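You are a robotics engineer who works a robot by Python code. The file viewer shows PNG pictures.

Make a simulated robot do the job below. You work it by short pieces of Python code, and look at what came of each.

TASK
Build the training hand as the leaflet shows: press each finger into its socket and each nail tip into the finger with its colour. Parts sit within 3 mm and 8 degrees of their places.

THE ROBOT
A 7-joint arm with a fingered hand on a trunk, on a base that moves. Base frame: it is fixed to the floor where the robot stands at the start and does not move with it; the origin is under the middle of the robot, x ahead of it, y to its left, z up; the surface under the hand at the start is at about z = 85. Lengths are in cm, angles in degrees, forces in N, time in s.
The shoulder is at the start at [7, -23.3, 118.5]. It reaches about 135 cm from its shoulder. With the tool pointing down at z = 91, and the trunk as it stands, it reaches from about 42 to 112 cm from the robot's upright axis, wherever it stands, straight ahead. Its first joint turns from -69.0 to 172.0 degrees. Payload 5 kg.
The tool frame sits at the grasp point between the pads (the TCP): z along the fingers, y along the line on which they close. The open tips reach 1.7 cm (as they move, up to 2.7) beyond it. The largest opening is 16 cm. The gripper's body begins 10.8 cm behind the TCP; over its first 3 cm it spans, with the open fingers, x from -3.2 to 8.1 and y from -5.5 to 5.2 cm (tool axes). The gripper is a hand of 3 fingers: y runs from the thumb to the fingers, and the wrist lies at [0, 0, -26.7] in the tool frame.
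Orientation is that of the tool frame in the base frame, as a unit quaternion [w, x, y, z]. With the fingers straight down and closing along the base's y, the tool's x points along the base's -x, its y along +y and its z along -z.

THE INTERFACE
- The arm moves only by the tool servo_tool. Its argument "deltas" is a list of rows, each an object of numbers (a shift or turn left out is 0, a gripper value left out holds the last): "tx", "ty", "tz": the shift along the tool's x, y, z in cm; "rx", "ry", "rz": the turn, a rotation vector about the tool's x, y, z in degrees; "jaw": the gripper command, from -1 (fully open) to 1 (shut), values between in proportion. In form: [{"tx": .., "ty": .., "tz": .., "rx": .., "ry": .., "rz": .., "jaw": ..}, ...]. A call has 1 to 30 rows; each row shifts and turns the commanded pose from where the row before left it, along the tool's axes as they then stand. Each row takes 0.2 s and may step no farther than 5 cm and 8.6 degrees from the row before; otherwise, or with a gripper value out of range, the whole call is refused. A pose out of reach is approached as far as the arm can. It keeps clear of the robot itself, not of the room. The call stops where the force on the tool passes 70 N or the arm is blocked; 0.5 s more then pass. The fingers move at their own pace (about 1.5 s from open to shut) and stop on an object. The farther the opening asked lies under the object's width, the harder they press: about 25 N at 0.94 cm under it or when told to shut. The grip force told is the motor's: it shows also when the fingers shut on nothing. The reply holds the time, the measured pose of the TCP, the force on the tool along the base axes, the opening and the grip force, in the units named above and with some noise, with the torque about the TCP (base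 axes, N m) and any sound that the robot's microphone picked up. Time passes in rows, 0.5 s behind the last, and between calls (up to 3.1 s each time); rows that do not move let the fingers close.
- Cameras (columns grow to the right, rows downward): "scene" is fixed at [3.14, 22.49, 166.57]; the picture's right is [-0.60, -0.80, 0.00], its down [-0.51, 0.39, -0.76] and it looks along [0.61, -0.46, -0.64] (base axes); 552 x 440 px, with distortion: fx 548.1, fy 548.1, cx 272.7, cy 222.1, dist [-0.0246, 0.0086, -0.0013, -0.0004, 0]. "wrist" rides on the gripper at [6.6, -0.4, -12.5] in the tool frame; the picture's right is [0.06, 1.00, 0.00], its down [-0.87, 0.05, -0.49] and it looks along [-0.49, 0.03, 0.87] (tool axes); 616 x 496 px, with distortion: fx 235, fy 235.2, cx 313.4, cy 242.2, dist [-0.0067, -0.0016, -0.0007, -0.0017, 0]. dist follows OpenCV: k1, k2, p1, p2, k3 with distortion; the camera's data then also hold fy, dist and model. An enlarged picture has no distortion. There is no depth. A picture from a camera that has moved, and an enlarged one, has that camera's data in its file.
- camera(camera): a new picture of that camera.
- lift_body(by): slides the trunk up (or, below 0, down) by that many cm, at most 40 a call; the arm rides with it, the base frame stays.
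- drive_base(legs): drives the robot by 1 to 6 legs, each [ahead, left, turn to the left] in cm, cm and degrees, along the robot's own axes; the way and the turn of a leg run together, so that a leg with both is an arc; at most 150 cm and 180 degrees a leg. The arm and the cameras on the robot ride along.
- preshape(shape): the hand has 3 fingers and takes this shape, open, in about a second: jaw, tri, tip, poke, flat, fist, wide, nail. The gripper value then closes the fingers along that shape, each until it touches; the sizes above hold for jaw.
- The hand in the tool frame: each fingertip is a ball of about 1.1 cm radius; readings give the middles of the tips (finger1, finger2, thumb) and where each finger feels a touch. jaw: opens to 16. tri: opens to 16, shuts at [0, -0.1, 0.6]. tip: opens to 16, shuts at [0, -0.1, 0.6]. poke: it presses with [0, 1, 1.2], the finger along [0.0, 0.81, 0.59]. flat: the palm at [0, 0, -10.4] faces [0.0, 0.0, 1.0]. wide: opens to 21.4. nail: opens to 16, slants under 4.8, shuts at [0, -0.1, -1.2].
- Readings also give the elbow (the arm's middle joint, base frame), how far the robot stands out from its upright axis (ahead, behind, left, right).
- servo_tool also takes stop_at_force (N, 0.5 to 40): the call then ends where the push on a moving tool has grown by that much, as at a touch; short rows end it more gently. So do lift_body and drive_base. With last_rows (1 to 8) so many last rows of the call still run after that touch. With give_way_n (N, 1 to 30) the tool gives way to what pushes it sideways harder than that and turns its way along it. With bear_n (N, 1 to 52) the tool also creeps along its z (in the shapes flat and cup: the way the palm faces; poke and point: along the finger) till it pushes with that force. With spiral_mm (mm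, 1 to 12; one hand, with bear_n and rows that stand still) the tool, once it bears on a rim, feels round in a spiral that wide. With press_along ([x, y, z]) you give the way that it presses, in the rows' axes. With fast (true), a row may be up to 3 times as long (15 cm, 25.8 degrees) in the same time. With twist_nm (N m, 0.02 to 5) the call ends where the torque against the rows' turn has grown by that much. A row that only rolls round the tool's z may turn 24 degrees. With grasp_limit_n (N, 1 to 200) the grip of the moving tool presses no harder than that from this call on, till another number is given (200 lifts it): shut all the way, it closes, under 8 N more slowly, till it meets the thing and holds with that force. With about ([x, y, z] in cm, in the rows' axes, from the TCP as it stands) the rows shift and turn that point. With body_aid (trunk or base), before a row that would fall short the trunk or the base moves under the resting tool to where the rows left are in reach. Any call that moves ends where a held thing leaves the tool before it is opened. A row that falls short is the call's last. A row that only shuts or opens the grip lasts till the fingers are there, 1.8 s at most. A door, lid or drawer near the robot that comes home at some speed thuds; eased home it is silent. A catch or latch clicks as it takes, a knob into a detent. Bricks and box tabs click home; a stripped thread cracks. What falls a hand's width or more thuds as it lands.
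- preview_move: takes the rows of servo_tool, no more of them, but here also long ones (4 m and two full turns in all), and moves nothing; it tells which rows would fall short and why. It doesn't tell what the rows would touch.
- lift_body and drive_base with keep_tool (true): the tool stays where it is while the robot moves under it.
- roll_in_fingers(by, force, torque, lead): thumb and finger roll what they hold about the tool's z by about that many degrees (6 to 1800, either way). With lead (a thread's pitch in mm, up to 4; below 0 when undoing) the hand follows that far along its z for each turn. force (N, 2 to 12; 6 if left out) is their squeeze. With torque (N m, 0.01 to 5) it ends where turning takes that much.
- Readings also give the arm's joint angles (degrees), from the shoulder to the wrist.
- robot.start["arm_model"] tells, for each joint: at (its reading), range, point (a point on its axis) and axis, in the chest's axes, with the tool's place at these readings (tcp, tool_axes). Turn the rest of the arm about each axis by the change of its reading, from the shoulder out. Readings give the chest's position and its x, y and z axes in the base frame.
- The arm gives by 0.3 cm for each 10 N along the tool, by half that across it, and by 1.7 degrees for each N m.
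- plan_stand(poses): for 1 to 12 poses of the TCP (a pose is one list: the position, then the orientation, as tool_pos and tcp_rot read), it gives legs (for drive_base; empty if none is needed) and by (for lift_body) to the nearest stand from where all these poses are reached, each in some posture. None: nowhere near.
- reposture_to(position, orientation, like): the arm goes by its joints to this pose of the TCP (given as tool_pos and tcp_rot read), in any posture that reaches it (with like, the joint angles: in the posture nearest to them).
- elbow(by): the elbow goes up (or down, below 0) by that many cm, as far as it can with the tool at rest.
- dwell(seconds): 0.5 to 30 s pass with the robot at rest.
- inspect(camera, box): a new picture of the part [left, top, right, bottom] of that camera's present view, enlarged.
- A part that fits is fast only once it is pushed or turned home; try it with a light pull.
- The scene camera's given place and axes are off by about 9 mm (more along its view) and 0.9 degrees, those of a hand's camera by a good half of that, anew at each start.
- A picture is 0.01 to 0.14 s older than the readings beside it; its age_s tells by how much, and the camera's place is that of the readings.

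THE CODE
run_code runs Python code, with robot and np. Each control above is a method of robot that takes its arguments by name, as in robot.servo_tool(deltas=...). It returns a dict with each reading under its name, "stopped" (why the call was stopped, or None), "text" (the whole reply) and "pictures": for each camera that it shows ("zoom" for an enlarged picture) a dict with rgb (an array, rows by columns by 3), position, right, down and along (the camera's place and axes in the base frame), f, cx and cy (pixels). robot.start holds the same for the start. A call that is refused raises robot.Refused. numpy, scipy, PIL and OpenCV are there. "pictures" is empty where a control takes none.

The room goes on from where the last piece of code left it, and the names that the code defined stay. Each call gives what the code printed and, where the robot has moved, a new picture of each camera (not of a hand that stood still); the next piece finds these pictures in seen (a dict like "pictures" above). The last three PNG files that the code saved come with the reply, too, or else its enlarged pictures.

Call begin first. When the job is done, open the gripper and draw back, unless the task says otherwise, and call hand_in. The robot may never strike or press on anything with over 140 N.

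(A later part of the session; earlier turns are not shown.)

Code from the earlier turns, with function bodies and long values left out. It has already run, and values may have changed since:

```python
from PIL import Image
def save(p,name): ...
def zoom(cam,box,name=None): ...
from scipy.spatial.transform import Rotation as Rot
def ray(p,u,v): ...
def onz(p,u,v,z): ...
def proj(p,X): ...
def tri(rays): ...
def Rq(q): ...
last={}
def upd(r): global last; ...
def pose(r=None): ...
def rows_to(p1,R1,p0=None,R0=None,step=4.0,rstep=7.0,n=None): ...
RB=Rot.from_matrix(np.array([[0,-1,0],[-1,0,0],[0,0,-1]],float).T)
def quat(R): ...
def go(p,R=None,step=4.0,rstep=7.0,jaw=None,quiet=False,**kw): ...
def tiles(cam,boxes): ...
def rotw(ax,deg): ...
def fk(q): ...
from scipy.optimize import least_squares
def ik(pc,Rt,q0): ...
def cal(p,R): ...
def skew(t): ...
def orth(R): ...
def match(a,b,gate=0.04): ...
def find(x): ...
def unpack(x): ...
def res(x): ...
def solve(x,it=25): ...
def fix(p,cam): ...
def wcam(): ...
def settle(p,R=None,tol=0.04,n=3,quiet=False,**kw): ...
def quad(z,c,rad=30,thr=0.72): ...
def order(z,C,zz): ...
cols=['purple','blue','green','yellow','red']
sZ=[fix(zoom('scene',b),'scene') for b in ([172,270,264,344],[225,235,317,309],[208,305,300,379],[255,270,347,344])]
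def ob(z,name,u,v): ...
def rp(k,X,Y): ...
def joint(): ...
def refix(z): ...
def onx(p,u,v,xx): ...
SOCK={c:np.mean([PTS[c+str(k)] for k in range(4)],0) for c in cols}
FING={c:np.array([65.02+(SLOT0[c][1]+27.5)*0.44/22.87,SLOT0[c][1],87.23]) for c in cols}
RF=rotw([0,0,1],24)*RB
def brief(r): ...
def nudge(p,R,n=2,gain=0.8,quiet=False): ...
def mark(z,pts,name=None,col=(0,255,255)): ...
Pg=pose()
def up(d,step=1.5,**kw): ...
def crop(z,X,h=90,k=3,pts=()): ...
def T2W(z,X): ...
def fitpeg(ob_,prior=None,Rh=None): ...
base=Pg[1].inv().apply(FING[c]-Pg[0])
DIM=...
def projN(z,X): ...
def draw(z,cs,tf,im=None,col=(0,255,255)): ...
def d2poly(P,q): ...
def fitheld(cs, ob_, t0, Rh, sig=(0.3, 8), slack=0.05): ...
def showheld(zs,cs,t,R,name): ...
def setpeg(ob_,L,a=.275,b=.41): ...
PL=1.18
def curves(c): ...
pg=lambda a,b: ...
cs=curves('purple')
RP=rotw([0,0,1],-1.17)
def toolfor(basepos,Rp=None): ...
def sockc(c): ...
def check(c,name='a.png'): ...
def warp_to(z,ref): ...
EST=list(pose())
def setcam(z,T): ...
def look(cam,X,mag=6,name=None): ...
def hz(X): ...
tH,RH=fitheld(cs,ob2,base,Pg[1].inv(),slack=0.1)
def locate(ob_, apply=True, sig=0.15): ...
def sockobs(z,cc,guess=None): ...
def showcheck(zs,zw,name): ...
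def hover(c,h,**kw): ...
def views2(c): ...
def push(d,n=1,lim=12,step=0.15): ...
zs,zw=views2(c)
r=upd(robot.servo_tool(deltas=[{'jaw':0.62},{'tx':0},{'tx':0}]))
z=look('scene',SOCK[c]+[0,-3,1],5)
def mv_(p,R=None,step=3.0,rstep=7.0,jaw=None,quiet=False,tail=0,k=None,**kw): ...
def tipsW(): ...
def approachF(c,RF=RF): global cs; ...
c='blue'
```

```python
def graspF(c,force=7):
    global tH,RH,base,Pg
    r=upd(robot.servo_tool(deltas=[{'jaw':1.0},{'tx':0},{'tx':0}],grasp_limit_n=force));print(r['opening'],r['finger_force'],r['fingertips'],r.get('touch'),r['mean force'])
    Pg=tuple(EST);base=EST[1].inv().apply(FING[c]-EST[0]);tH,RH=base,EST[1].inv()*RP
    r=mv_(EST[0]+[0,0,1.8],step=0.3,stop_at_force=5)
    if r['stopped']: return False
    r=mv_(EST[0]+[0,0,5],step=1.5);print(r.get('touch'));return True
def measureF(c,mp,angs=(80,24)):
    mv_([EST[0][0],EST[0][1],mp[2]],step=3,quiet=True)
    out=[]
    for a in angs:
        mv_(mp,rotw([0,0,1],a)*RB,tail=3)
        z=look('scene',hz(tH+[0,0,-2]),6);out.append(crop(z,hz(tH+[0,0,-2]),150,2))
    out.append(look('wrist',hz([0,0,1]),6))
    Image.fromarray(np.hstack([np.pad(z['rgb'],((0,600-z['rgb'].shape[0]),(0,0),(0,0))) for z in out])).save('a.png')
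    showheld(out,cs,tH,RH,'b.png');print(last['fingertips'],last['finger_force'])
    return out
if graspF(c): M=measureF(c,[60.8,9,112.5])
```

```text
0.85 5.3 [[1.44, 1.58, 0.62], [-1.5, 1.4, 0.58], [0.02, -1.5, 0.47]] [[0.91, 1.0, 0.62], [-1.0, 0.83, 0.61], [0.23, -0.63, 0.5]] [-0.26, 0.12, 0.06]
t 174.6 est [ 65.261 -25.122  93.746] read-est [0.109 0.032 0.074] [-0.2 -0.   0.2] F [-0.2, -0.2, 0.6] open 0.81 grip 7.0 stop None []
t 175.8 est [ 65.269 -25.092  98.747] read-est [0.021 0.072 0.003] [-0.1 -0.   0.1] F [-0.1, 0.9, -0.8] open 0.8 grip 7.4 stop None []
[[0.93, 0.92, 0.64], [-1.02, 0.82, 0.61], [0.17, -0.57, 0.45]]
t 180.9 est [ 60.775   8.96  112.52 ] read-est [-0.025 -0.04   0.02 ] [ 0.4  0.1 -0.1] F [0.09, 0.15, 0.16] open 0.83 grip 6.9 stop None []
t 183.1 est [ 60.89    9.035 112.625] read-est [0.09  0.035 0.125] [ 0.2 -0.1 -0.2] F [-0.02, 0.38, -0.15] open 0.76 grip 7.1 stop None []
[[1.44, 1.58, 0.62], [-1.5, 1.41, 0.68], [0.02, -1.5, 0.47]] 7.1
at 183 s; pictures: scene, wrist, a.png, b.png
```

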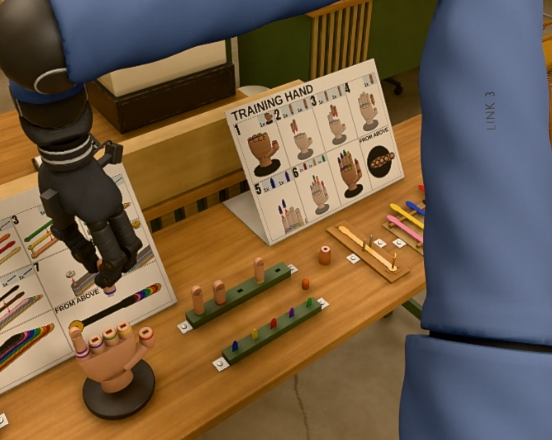

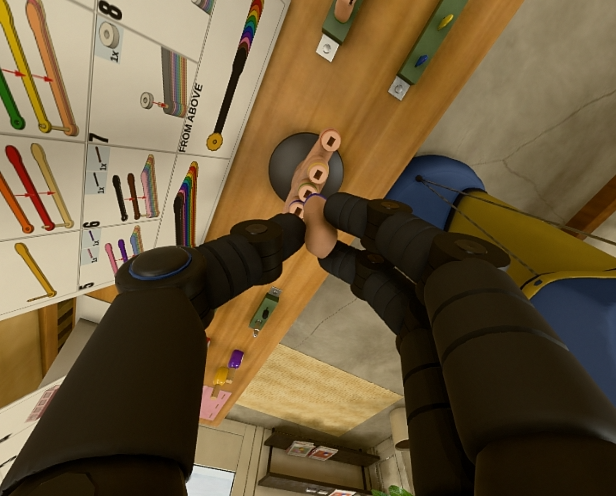

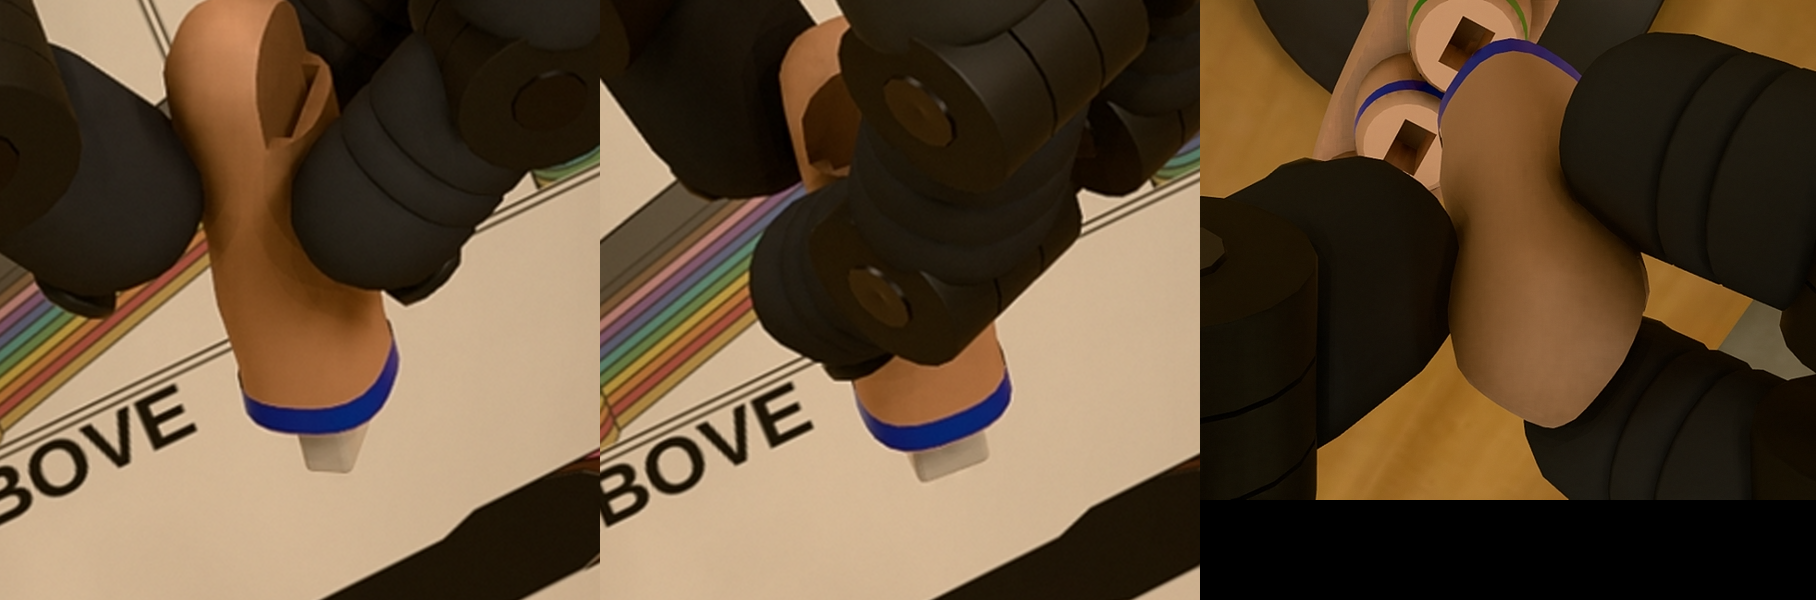

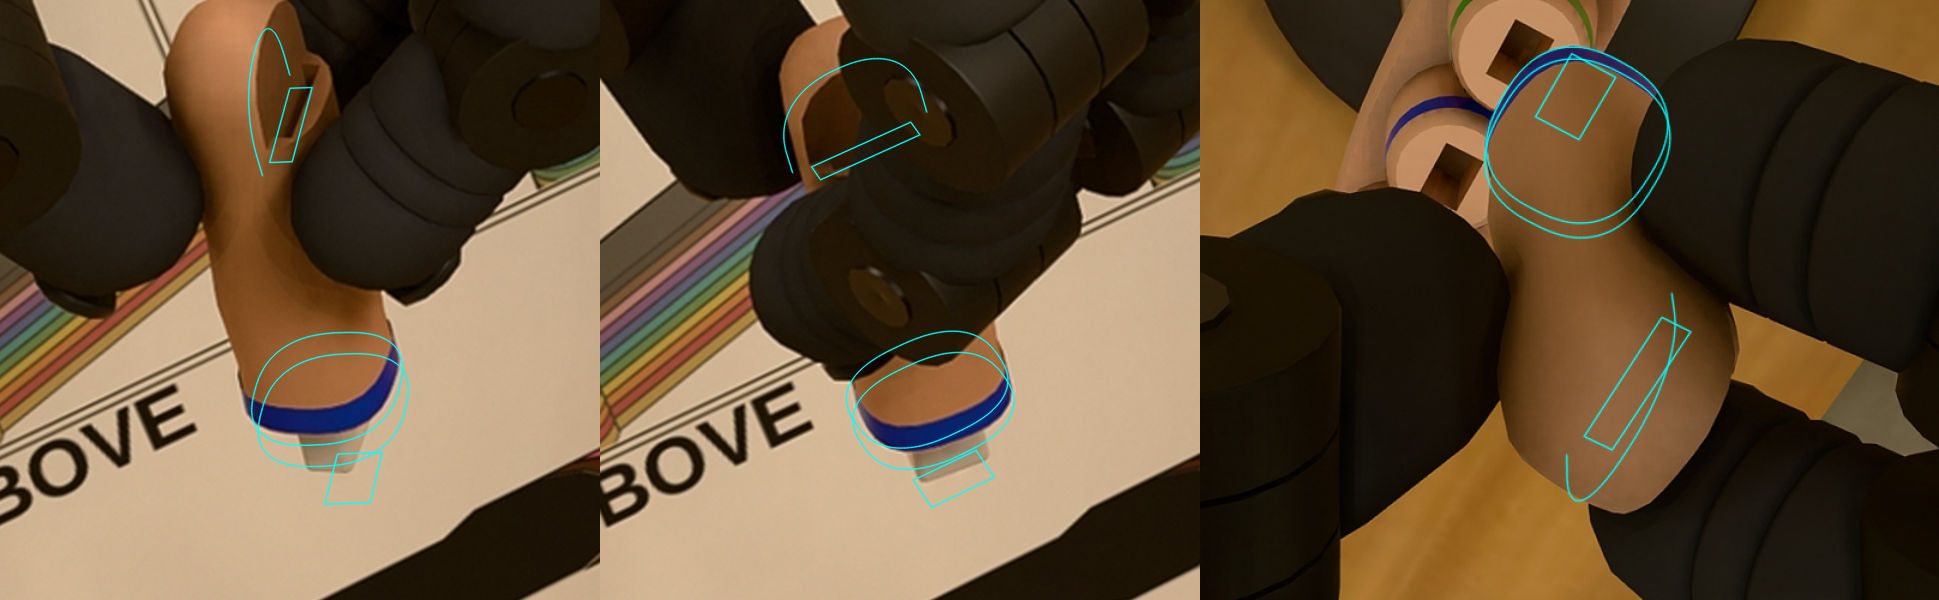

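```python
def sl(c,s): return (DIM[c]['xs'],s*DIM[c]['ws'],DIM[c]['hs'])
ob_=[(M[0],pg(1,1),[(307,470)]),(M[0],pg(-1,1),[(350,473)]),(M[0],'rb',[(250,420),(280,433),(330,433),(370,419),(396,375)]),(M[0],sl(c,1),[(292,136)]),(M[0],sl(c,-1),[(319,66)]),(M[0],'face',[(272,20),(258,60),(257,105)]),
(M[1],pg(-1,1),[(321,483)]),(M[1],pg(-1,-1),[(388,458)]),(M[1],'rb',[(262,420),(280,442),(310,451),(360,439),(400,412)]),(M[1],'face',[(205,110),(222,85),(203,135)]),
(M[2],'rb',[(240,110),(270,55),(305,39),(340,43),(378,70)]),(M[2],'rt',[(280,62),(310,51),(345,58)]),(M[2],'face',[(370,423),(400,388)])]
tH,RH=fitheld(cs,ob_,base,Pg[1].inv(),slack=0.1)
showheld(M,cs,tH,RH,'a.png')
p,R=toolfor(SOCK[c]+[0,0,PL+6]);mv_(p,R,tail=1)
def clear(c):
    T=tipsW();out=[]
    for cc in cols:
        if cc==c:continue
        out.append((cc,np.round(np.linalg.norm((T-SOCK[cc])[:,:2],axis=1)-1.1-DIM[cc]['r'],2).tolist()))
    print(out)
clear(c)
p,R=toolfor(SOCK[c]+[0,0,PL+1.0]);mv_(p,R,step=0.7,tail=2,stop_at_force=3)
zs,zw=views2(c)
locate(sockobs(zw,'green'))
showcheck(zs,zw,'b.png');print('peg bottom - socket',hz(tH+RH.apply([0,0,-PL]))-SOCK[c])
```

```text
shift [ 0.106  0.001 -0.319] rot(piece axes) [ 0.7 -3.1 -6. ] sd [0.03 0.02 0.08 0.59 0.22 1.67] rms mm 0.38 slack [ 0.12  0.02  0.01 -0.   -0.01 -0.07]
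t 184.4 est [ 61.22   13.422 111.373] read-est [0.07  0.108 0.017] [-0.1 -0.2 -0.4] F [-0.8, -0.9, -0.1] open 0.76 grip 7.0 stop None []
[('purple', [2.12, 0.21, 0.17]), ('green', [-1.47, 1.48, 1.63]), ('yellow', [0.84, 3.68, 3.84]), ('red', [3.81, 6.58, 6.73])]
t 187.8 est [ 61.22   13.386 106.349] read-est [ 0.07   0.024 -0.039] [-0.1 -0.2 -0.4] F [-0.01, -0.03, -0.44] open 0.76 grip 6.9 stop None []
tool correction [ 0.159 -0.062 -0.09  -0.006 -0.014 -0.002] rms mm 0.05
peg bottom - socket [ 0.194 -0.054  0.893]
at 188 s; pictures: scene, wrist, a.png, b.png
```

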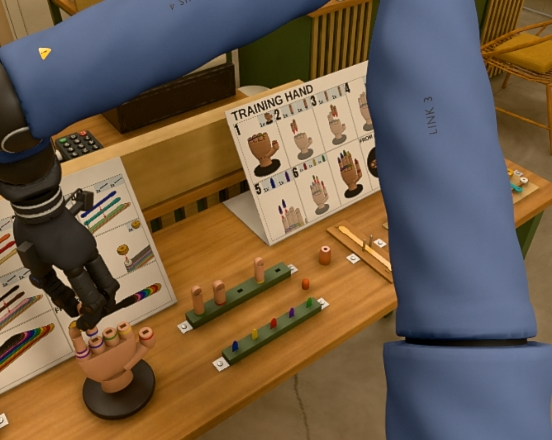

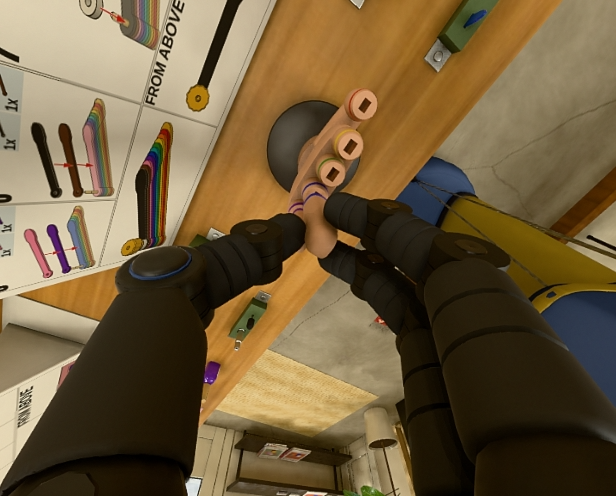

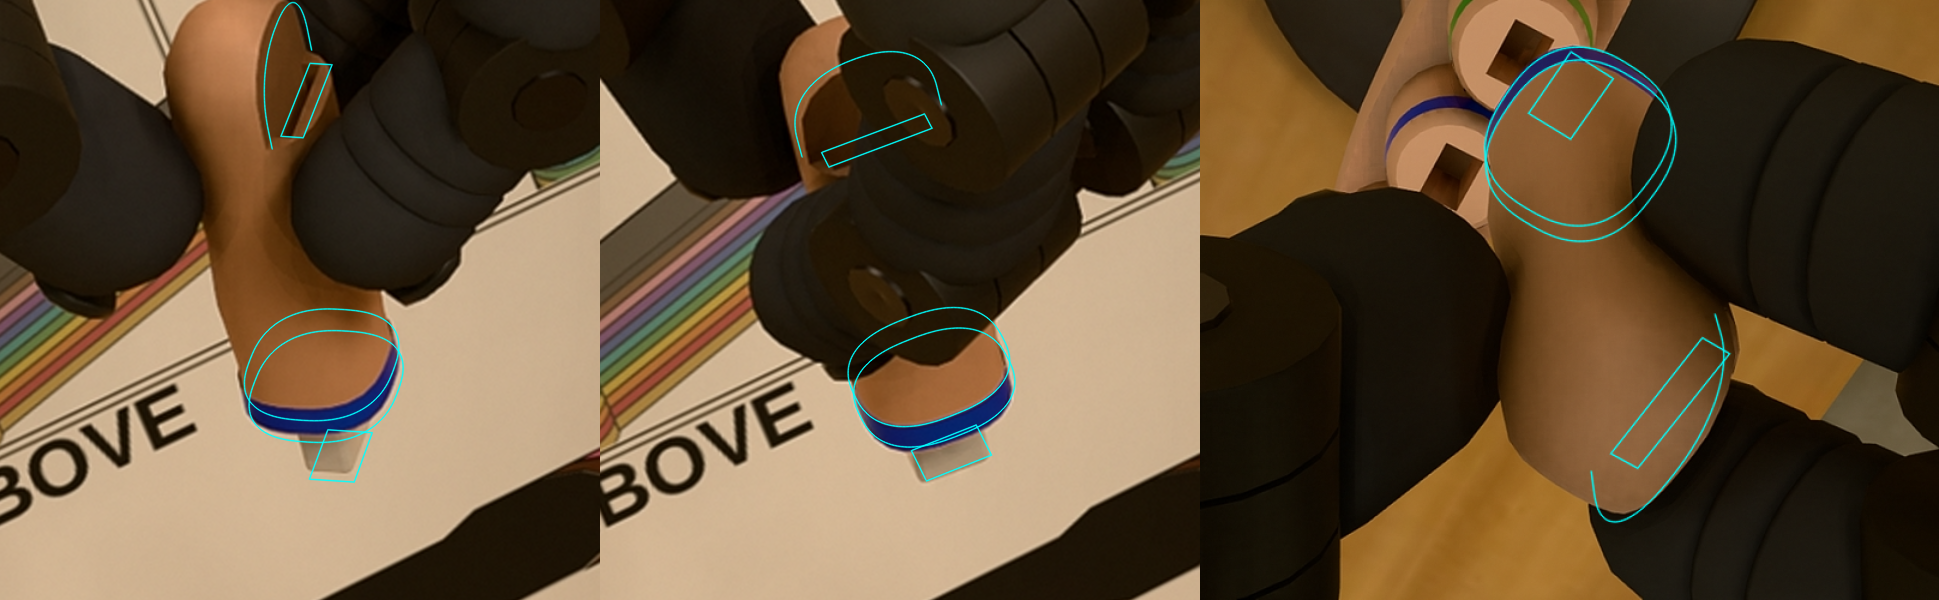

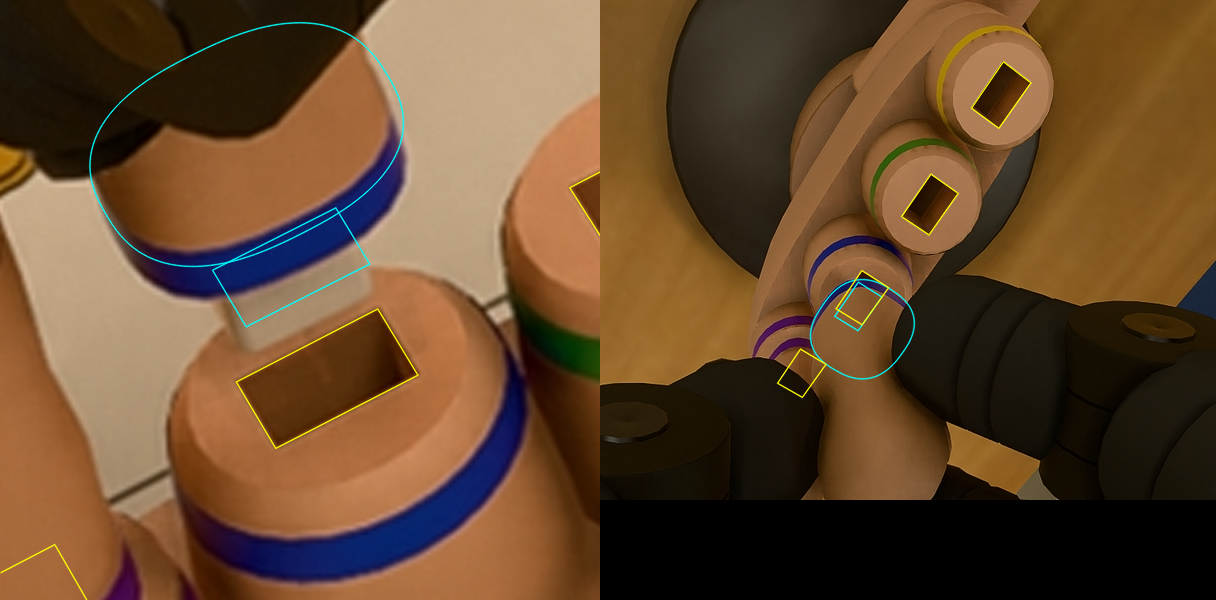

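```python
def jointfit(cs,old,new,world,t0,Rh,sig=(0.3,8),slack=0.25,tsig=0.15):
    # old: views at other poses; new: views at the present pose; world: (picture,'w',X,uv) of the wrist camera at the present pose
    global tH,RH
    T0=(EST[0].copy(),EST[1]);zs=[]
    for o in old:
        if o[0]['cam']=='scene' and not any(o[0] is z for z in zs): zs.append(o[0])
    def f(x):
        R=Rh*Rot.from_rotvec(np.radians(x[3:6]));t=t0+x[:3];e=[]
        T=(T0[0]+x[6:9],Rot.from_rotvec(np.radians(x[9:12]))*T0[1])
        for j,(z,k,uvs) in enumerate(old+new):
            sh=0
            if j>=len(old): z=setcam(z,T)
            elif z['cam']=='scene':
                i=[z is q for q in zs].index(True);sh=x[12+3*i:15+3*i]
            C=cs[k] if isinstance(k,str) else np.array([k],float)
            Xw=T2W(z,t+R.apply(C))+sh;P=projN(z,Xw);s=np.linalg.norm(Xw[0]-z['position'])/z['f']/0.025
            for q in uvs:
                if isinstance(k,str): e.append(d2poly(P,np.array(q,float))*s)
                else: e+=list((P[0]-q)*s)
        for z,_,X,uv in world:
            q=setcam(z,T);e+=list((projN(q,X)[0]-uv)*np.linalg.norm(X-q['position'])/q['f']/0.015)
        return np.r_[e,x[:3]/sig[0],x[3:6]/sig[1],x[6:9]/tsig,x[9:12]/0.15,x[12:]/slack]
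    s=least_squares(f,np.zeros(12+3*len(zs)),loss='soft_l1');x=s.x;n=len(s.fun)-len(x)
    print('shift',x[:3],'rot',x[3:6].round(1),'tool',x[6:12],'rms mm',(np.sqrt(np.mean(s.fun[:n]**2))*.25).round(2),'slack',x[12:].round(2))
    tH,RH=t0+x[:3],Rh*Rot.from_rotvec(np.radians(x[3:6]));EST[:]=[T0[0]+x[6:9],Rot.from_rotvec(np.radians(x[9:12]))*T0[1]]
wo=sockobs(setcam(zw,EST),'green')+sockobs(setcam(zw,EST),'yellow')
jointfit(cs,ob_,[(zs,pg(-1,1),[(243,354)]),(zs,pg(-1,-1),[(374,293)]),(zs,'rb',[(140,275),(200,298),(280,280),(360,236),(400,192)])],wo,base,Pg[1].inv())
showcheck(zs,zw,'a.png');print('peg bottom - socket',hz(tH+RH.apply([0,0,-PL]))-SOCK[c])
hover(c,0.25,stop_at_force=3)
zs,zw=views2(c);showcheck(zs,zw,'b.png')
```

```text
shift [ 0.065  0.012 -0.19 ] rot [ 0.7 -3.2 -6.9] tool [-0.026  0.008 -0.088 -0.002 -0.031 -0.076] rms mm 0.3 slack [ 0.38 -0.02 -0.08  0.25 -0.09 -0.17]
peg bottom - socket [ 0.139 -0.016  0.677]
t 188.5 est [ 61.237  13.354 105.743] read-est [-0.227  0.096  0.177] [-0.  -0.1  0.1] F [0.14, -0.19, -0.06] open 0.76 grip 7.0 stop None []
at 189 s; pictures: scene, wrist, a.png, b.png
```

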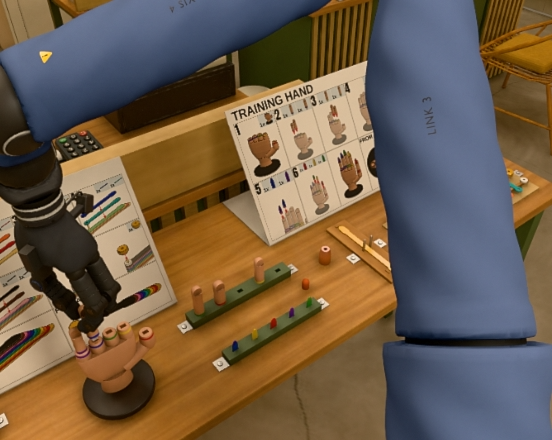

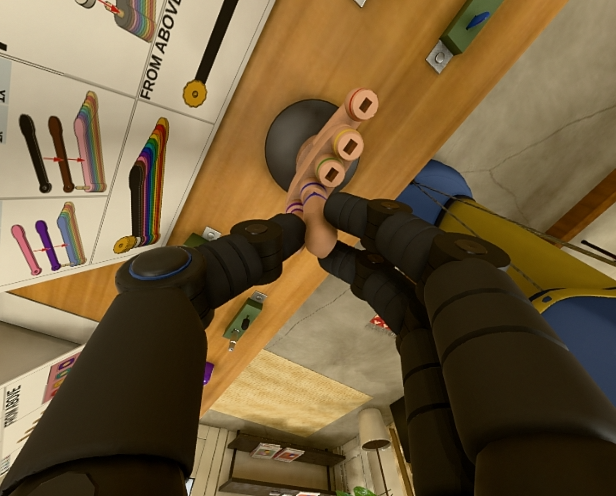

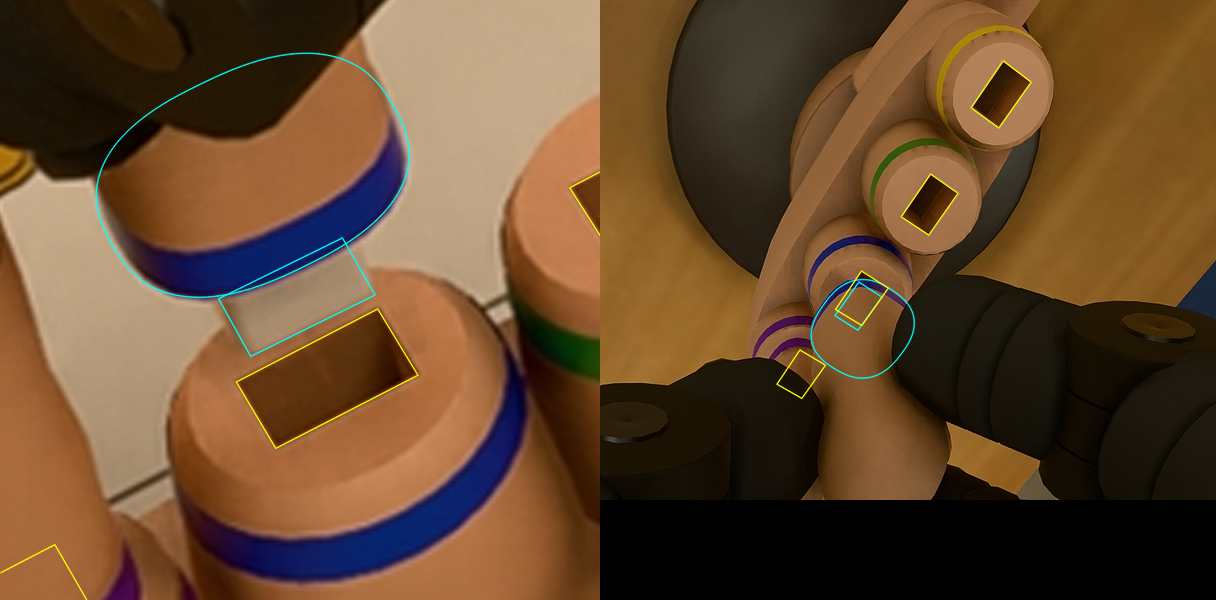

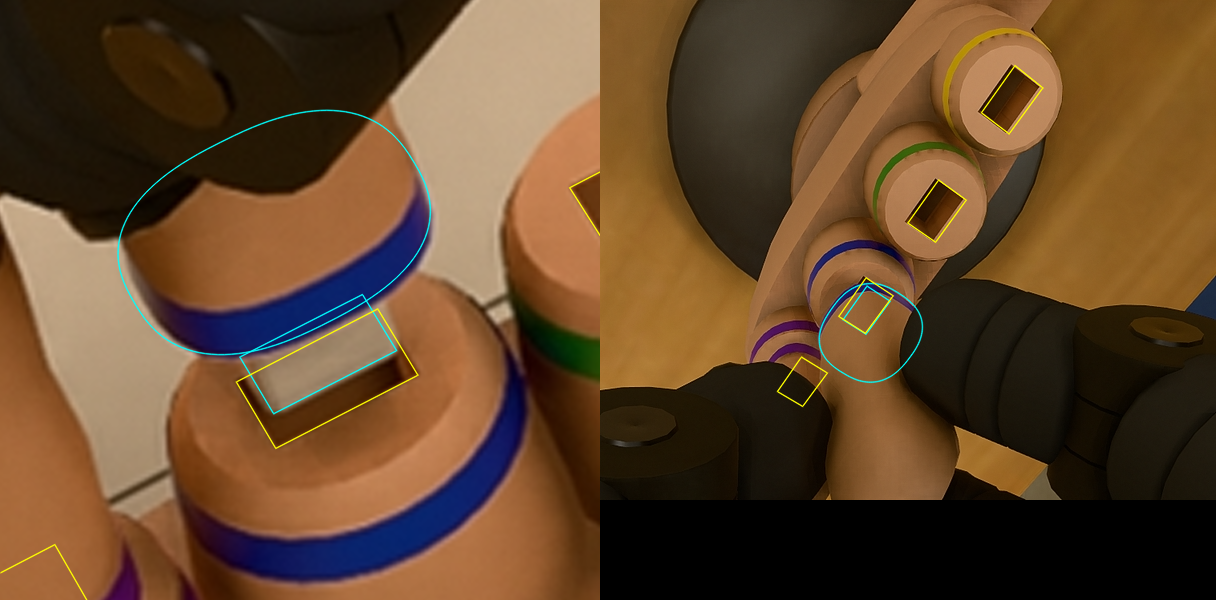

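```python
r=push(0.25,6,lim=5)
print('base - socket',hz(tH)-SOCK[c],r.get('touch'))
zs,zw=views2(c);showcheck(zs,zw,'a.png')
```

```text
z 105.49 read [61.15, 13.44, 105.56] F [-0.39  0.21 -0.29] T [0.02, -0.02, -0.01] open 0.85 None []
z 105.24 read [61.02, 13.39, 105.41] F [0.53 0.07 0.32] T [0.02, 0.02, 0.0] open 0.85 None []
z 104.99 read [61.25, 13.46, 105.29] F [0.58 0.72 3.23] T [0.01, 0.0, 0.0] open 0.86 None []
z 104.74 read [61.19, 13.38, 104.9] F [ 0.53  0.18 -0.01] T [0.03, -0.01, 0.04] open 0.77 None []
z 104.49 read [61.19, 13.54, 104.73] F [ 0.06  0.11 -0.11] T [0.01, 0.04, -0.02] open 0.77 None []
z 104.24 read [61.24, 13.47, 104.45] F [-0.1   0.34 -0.35] T [0.0, -0.02, 0.0] open 0.77 None []
base - socket [ 0.004  0.003 -0.071] [[0.81, 0.95, 0.7], [-1.03, 0.72, 0.46], [0.25, -0.49, 0.55]]
at 195 s; pictures: scene, wrist, a.png
```

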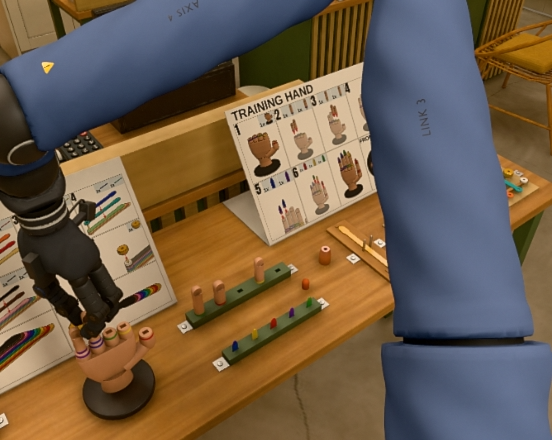

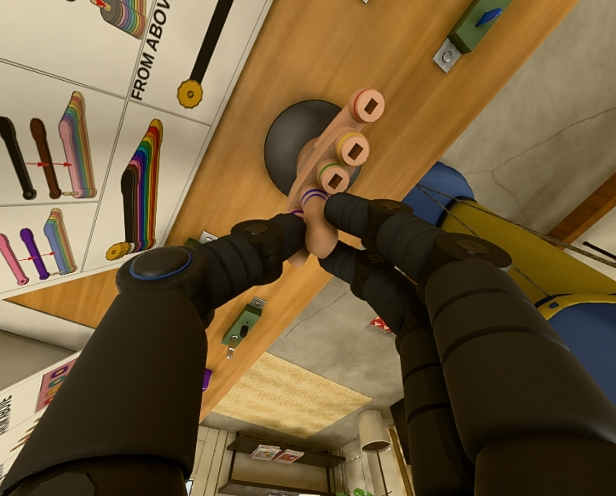

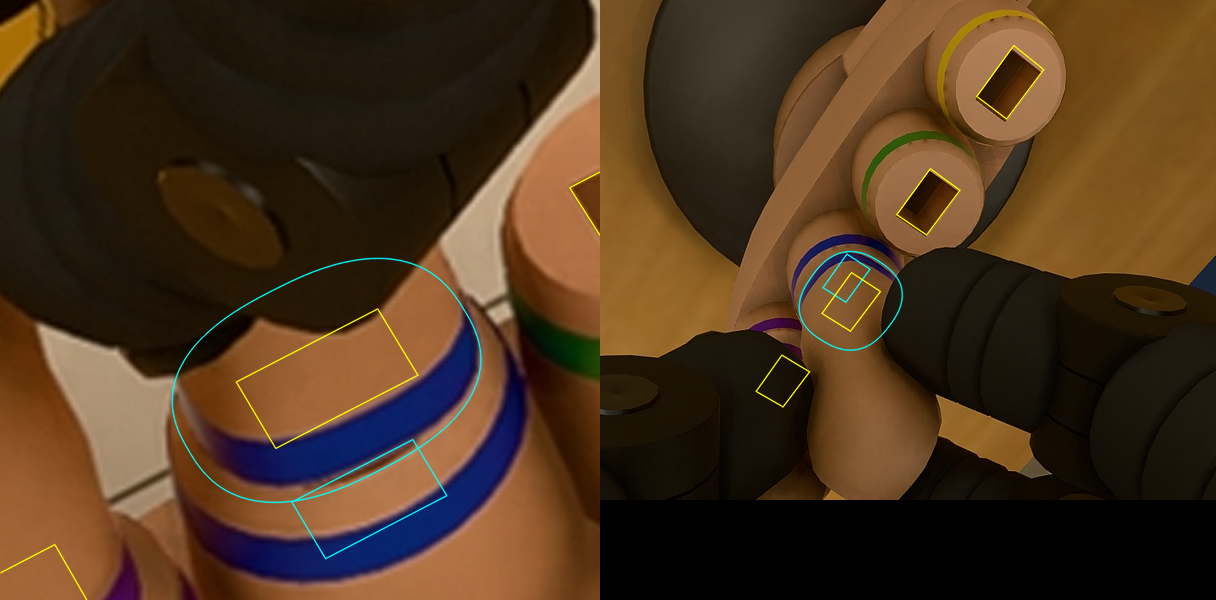

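```python
r=push(0.15,4,lim=5)
zs,zw=views2(c);showcheck(zs,zw,'a.png')
```

```text
z 104.09 read [61.23, 13.47, 104.41] F [-0.05  0.45  1.26] T [0.03, 0.0, -0.01] open 0.77 None []
z 103.94 read [61.09, 13.55, 104.27] F [-0.77  2.44  3.8 ] T [0.02, -0.02, -0.01] open 0.78 None ['heard: snap']
z 103.79 read [61.09, 13.32, 104.12] F [-0.49  1.34  3.73] T [-0.01, 0.04, 0.01] open 0.83 None []
z 103.64 read [61.13, 13.37, 104.07] F [1.58 0.39 3.5 ] T [0.01, -0.01, 0.03] open 0.82 None []
at 199 s; pictures: scene, wrist, a.png
```

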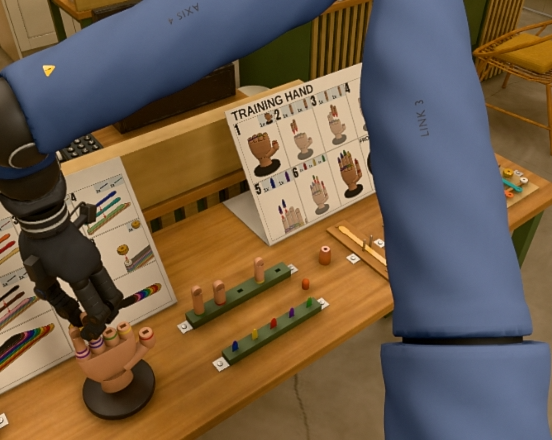

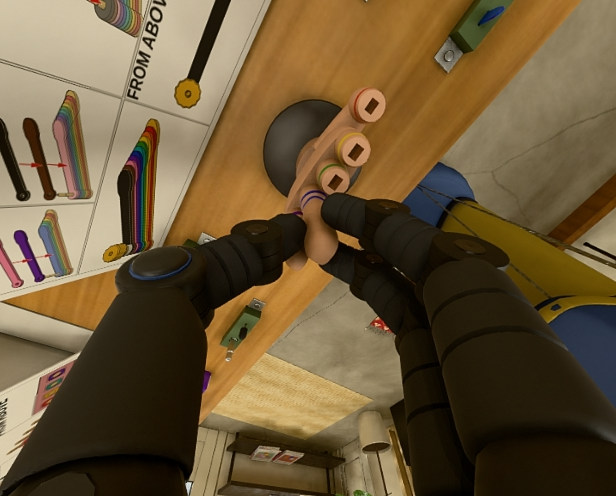

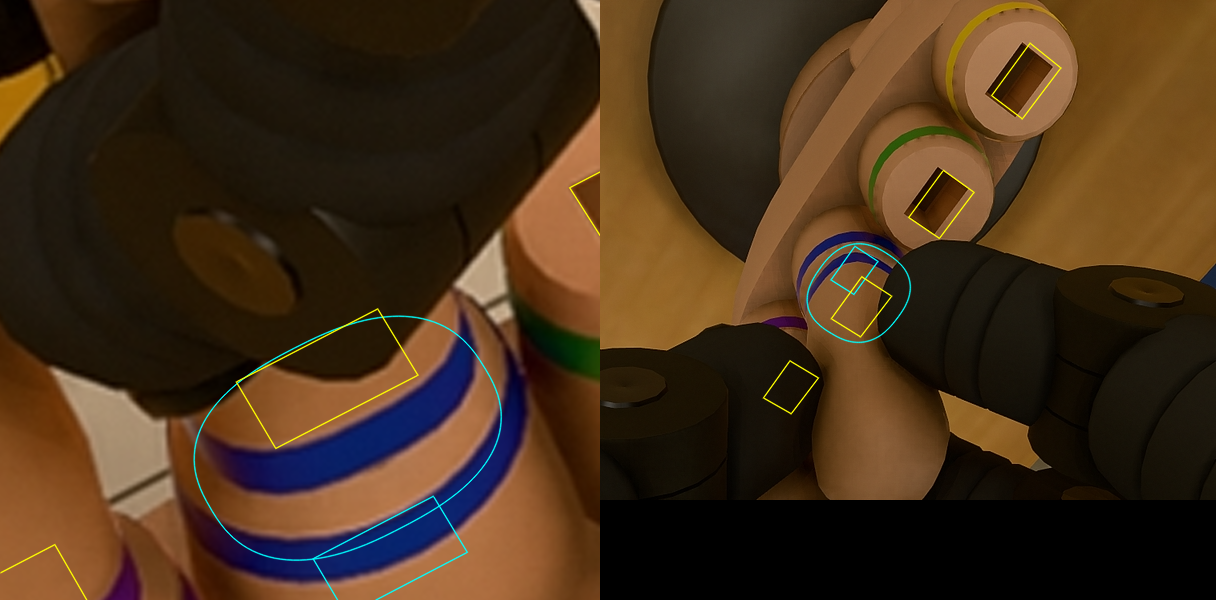

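```python
def release(j=0.62,h=7):
    r=upd(robot.servo_tool(deltas=[{'jaw':j},{'tx':0},{'tx':0}]));print(r['opening'],r.get('touch'),r['mean force'])
    mv_(EST[0]+[0,0,h],step=1,stop_at_force=4)
release()
mv_([62,-8,113],RF)
z=look('scene',SOCK[c]+[0,-2,2],5);im=z['rgb'].copy()
for cc in cols[:2]: draw(z,curves(cc),lambda C:SOCK[cc]+RP.apply(C),im)
Image.fromarray(im).save('b.png')
c='green';g,zg=approachF(c)
```

```text
3.12 None [0.47, -0.24, 0.84]
t 203.4 est [ 61.188  13.422 110.816] read-est [-0.048  0.068  0.174] [ 0.1  0.  -0. ] F [0.1, 0.6, -0.5] open 3.12 grip 0.0 stop None []
t 205.4 est [ 62.025  -8.085 113.085] read-est [ 0.025 -0.085  0.085] [ 0.4  0.3 -0.2] F [-0.3, 0.2, 0.4] open 3.13 grip 0.1 stop None []
t 206.8 est [ 65.539  -6.739 103.661] read-est [-0.079  0.019  0.009] [ 0.1  0.2 -0.2] F [0.4, 0.3, -0.1] open 3.48 grip 0.0 stop None []
t 208.1 est [65.554 -6.714 97.186] read-est [-0.064  0.044  0.034] [-0.1  0.1 -0.1] F [0.9, -0.5, 0.1] open 3.48 grip 0.1 stop None []
t 210.5 est [65.649 -6.785 92.568] read-est [ 0.071 -0.065 -0.198] [-0.1  0.1 -0.1] F [-0.01, -0.11, 0.14] open 3.48 grip 0.2 stop None []
at 211 s; pictures: scene, wrist, b.png, a.png
```

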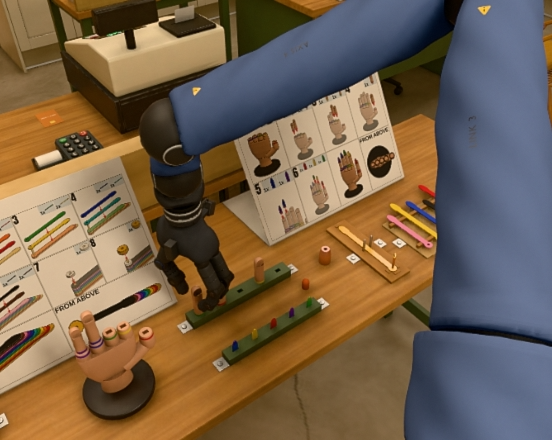

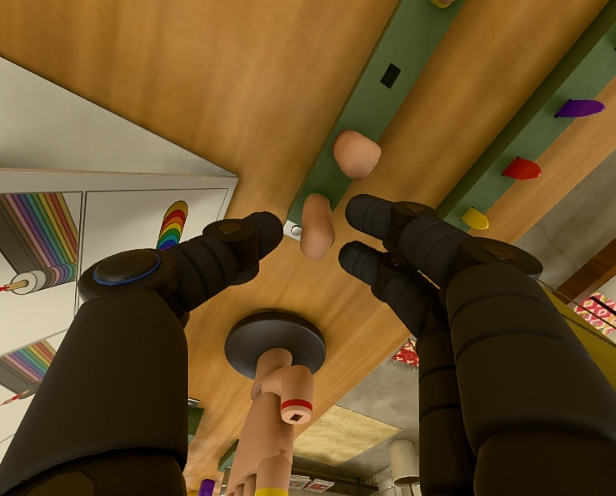

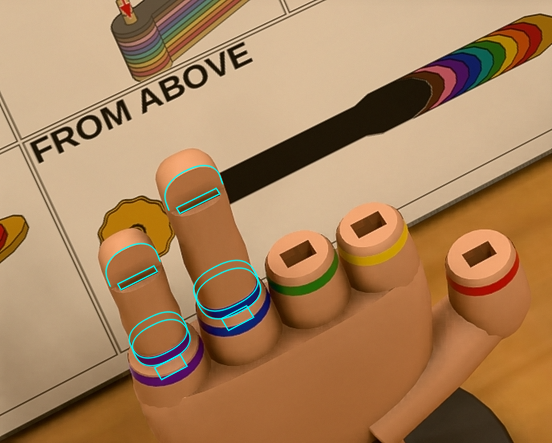

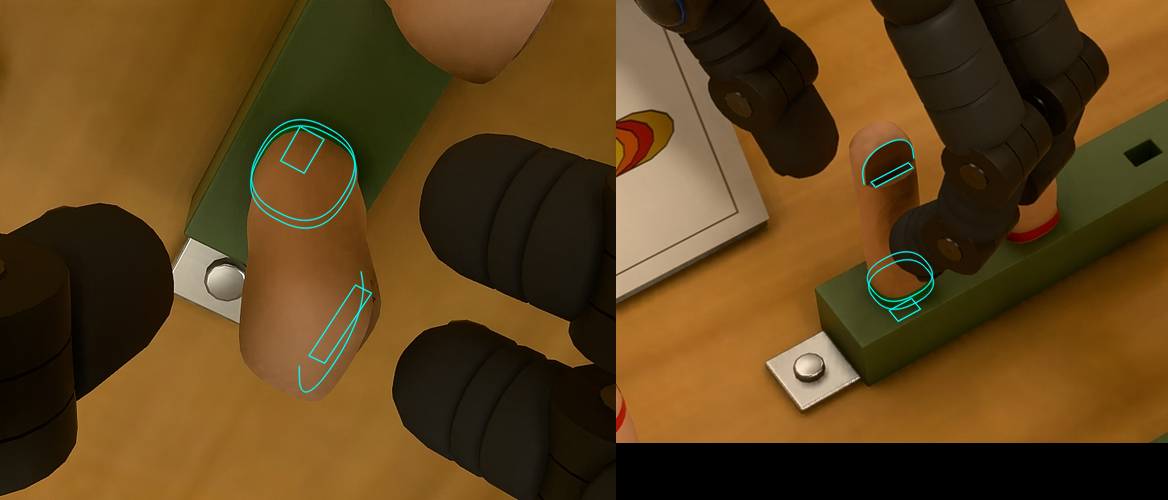

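```python
def measureF(c,mp,angs=(80,24)):
    mv_([EST[0][0],EST[0][1],mp[2]],step=3,quiet=True)
    out=[]
    for a in angs:
        mv_(mp,rotw([0,0,1],a)*RB,tail=3)
        z=look('scene',hz(tH+[0,0,-2.6]),6);out.append(crop(z,hz(tH+[0,0,-2.8]),150,2))
    out.append(look('wrist',hz([0,0,1]),6))
    Image.fromarray(np.hstack([np.pad(z['rgb'],((0,600-z['rgb'].shape[0]),(0,0),(0,0))) for z in out])).save('a.png')
    print(last['fingertips'],last['finger_force'])
    return out
if graspF(c,8): M=measureF(c,[60.8,6,114])
```

```text
1.05 5.4 [[1.5, 1.54, 0.59], [-1.5, 1.39, 0.66], [0.02, -1.81, 0.47]] [[0.9, 0.8, 0.63], [-1.03, 0.62, 0.46], [0.13, -0.75, 0.5]] [-0.17, -0.13, 0.04]
t 214.1 est [65.649 -6.785 94.368] read-est [-0.049  0.015  0.032] [-0.  -0.1 -0.1] F [0.8, 0.3, -1.5] open 0.87 grip 8.6 stop None []
t 215.2 est [65.78 -6.77 96.17] read-est [0. 0. 0.] [-0.1  0.1 -0. ] F [-0.4, -0.6, 0.2] open 0.03 grip 4.6 stop stopped in row 3: the held thing left the tool; the commanded pose is now the measured one []
None
t 219.5 est [ 60.8    5.98 113.99] read-est [ 0.   -0.02 -0.01] [-0.2 -0.2 -0.1] F [-0.22, 0.18, 0.48] open 0.03 grip 8.1 stop None []
t 221.8 est [ 60.745   5.97  113.96 ] read-est [-0.055 -0.03  -0.04 ] [ 0.2  0.  -0.2] F [0.18, -0.08, 0.37] open 0.03 grip 8.1 stop None []
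[[1.53, 0.47, 0.56], [-1.58, 0.41, 0.54], [0.02, -0.8, 0.3]] 8.1
at 222 s; pictures: scene, wrist, a.png
```

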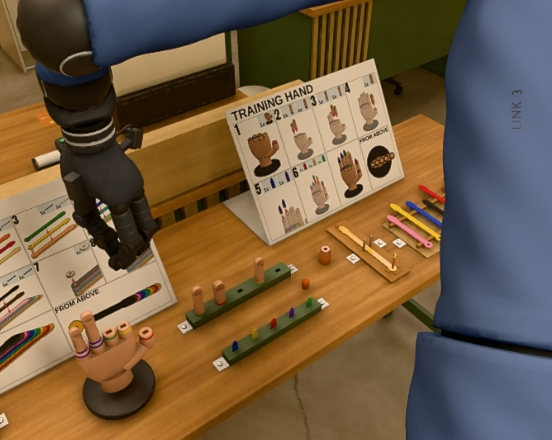

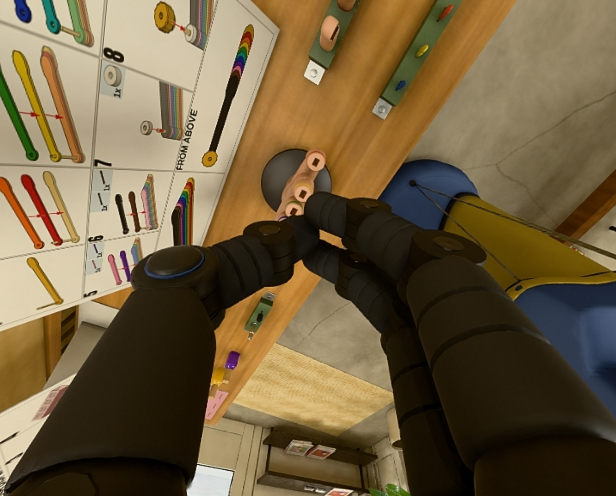

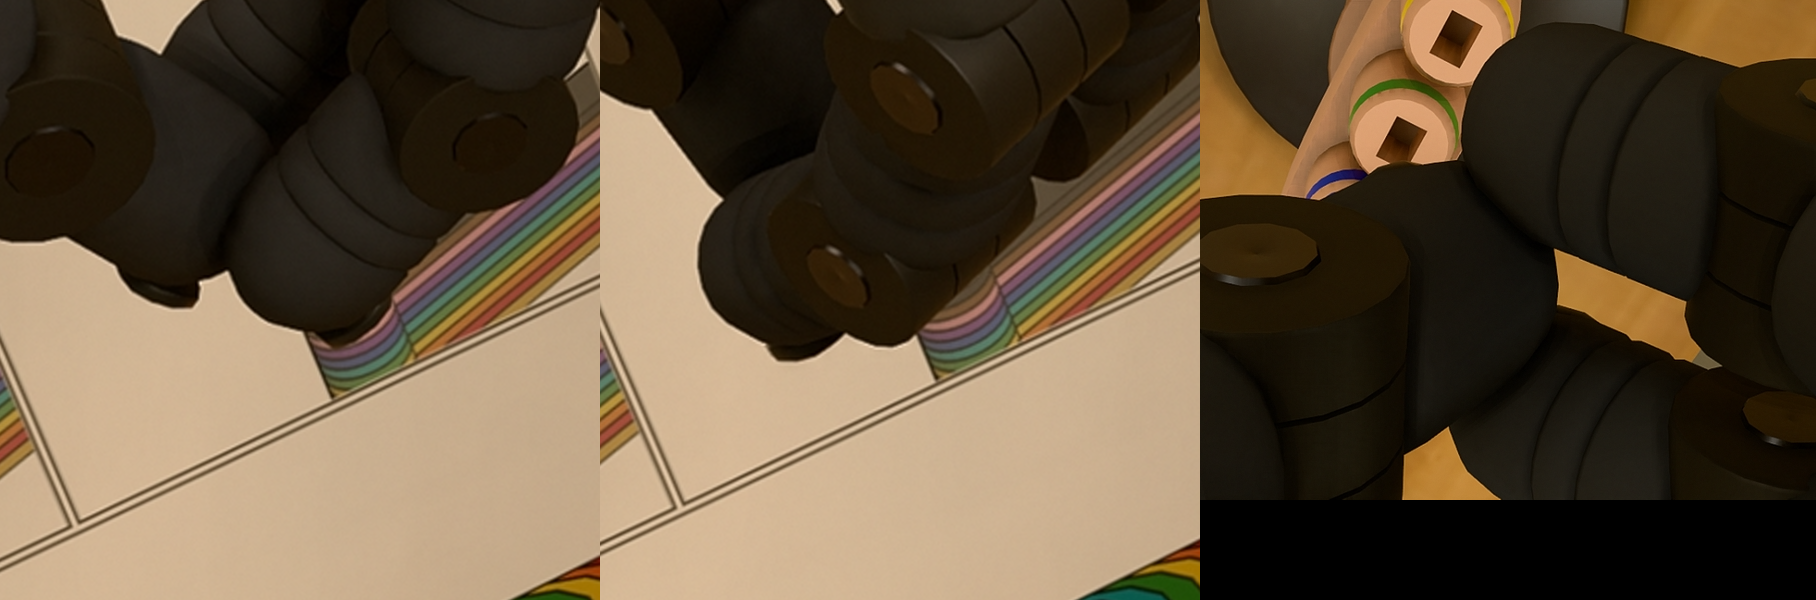

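```python
mv_([64,-4,106],RF,jaw=0.5,tail=3)
z=look('wrist',FING[c]+[0,0,3],5);zs=look('scene',FING[c]+[0,0,3],6)
im=[draw(q,cs,lambda C:FING[c]+RP.apply(C)) for q in (z,zs)]
Image.fromarray(np.hstack([im[0],np.pad(im[1],((0,57),(0,0),(0,0)))])).save('a.png')
Image.fromarray(np.hstack([crop(zs,FING[c]+[0,0,3],120,3)['rgb'],crop(refix(sZ[0]),FING[c]+[0,0,3],120,3)['rgb']])).save('b.png')
```

```text
t 223.5 est [ 63.985  -3.885 106.035] read-est [-0.015  0.115  0.035] [ 0.4 -0.1 -0.1] F [0.41, -0.4, -0.45] open 4.08 grip 0.0 stop None []
at 224 s; pictures: scene, wrist, a.png, b.png
```

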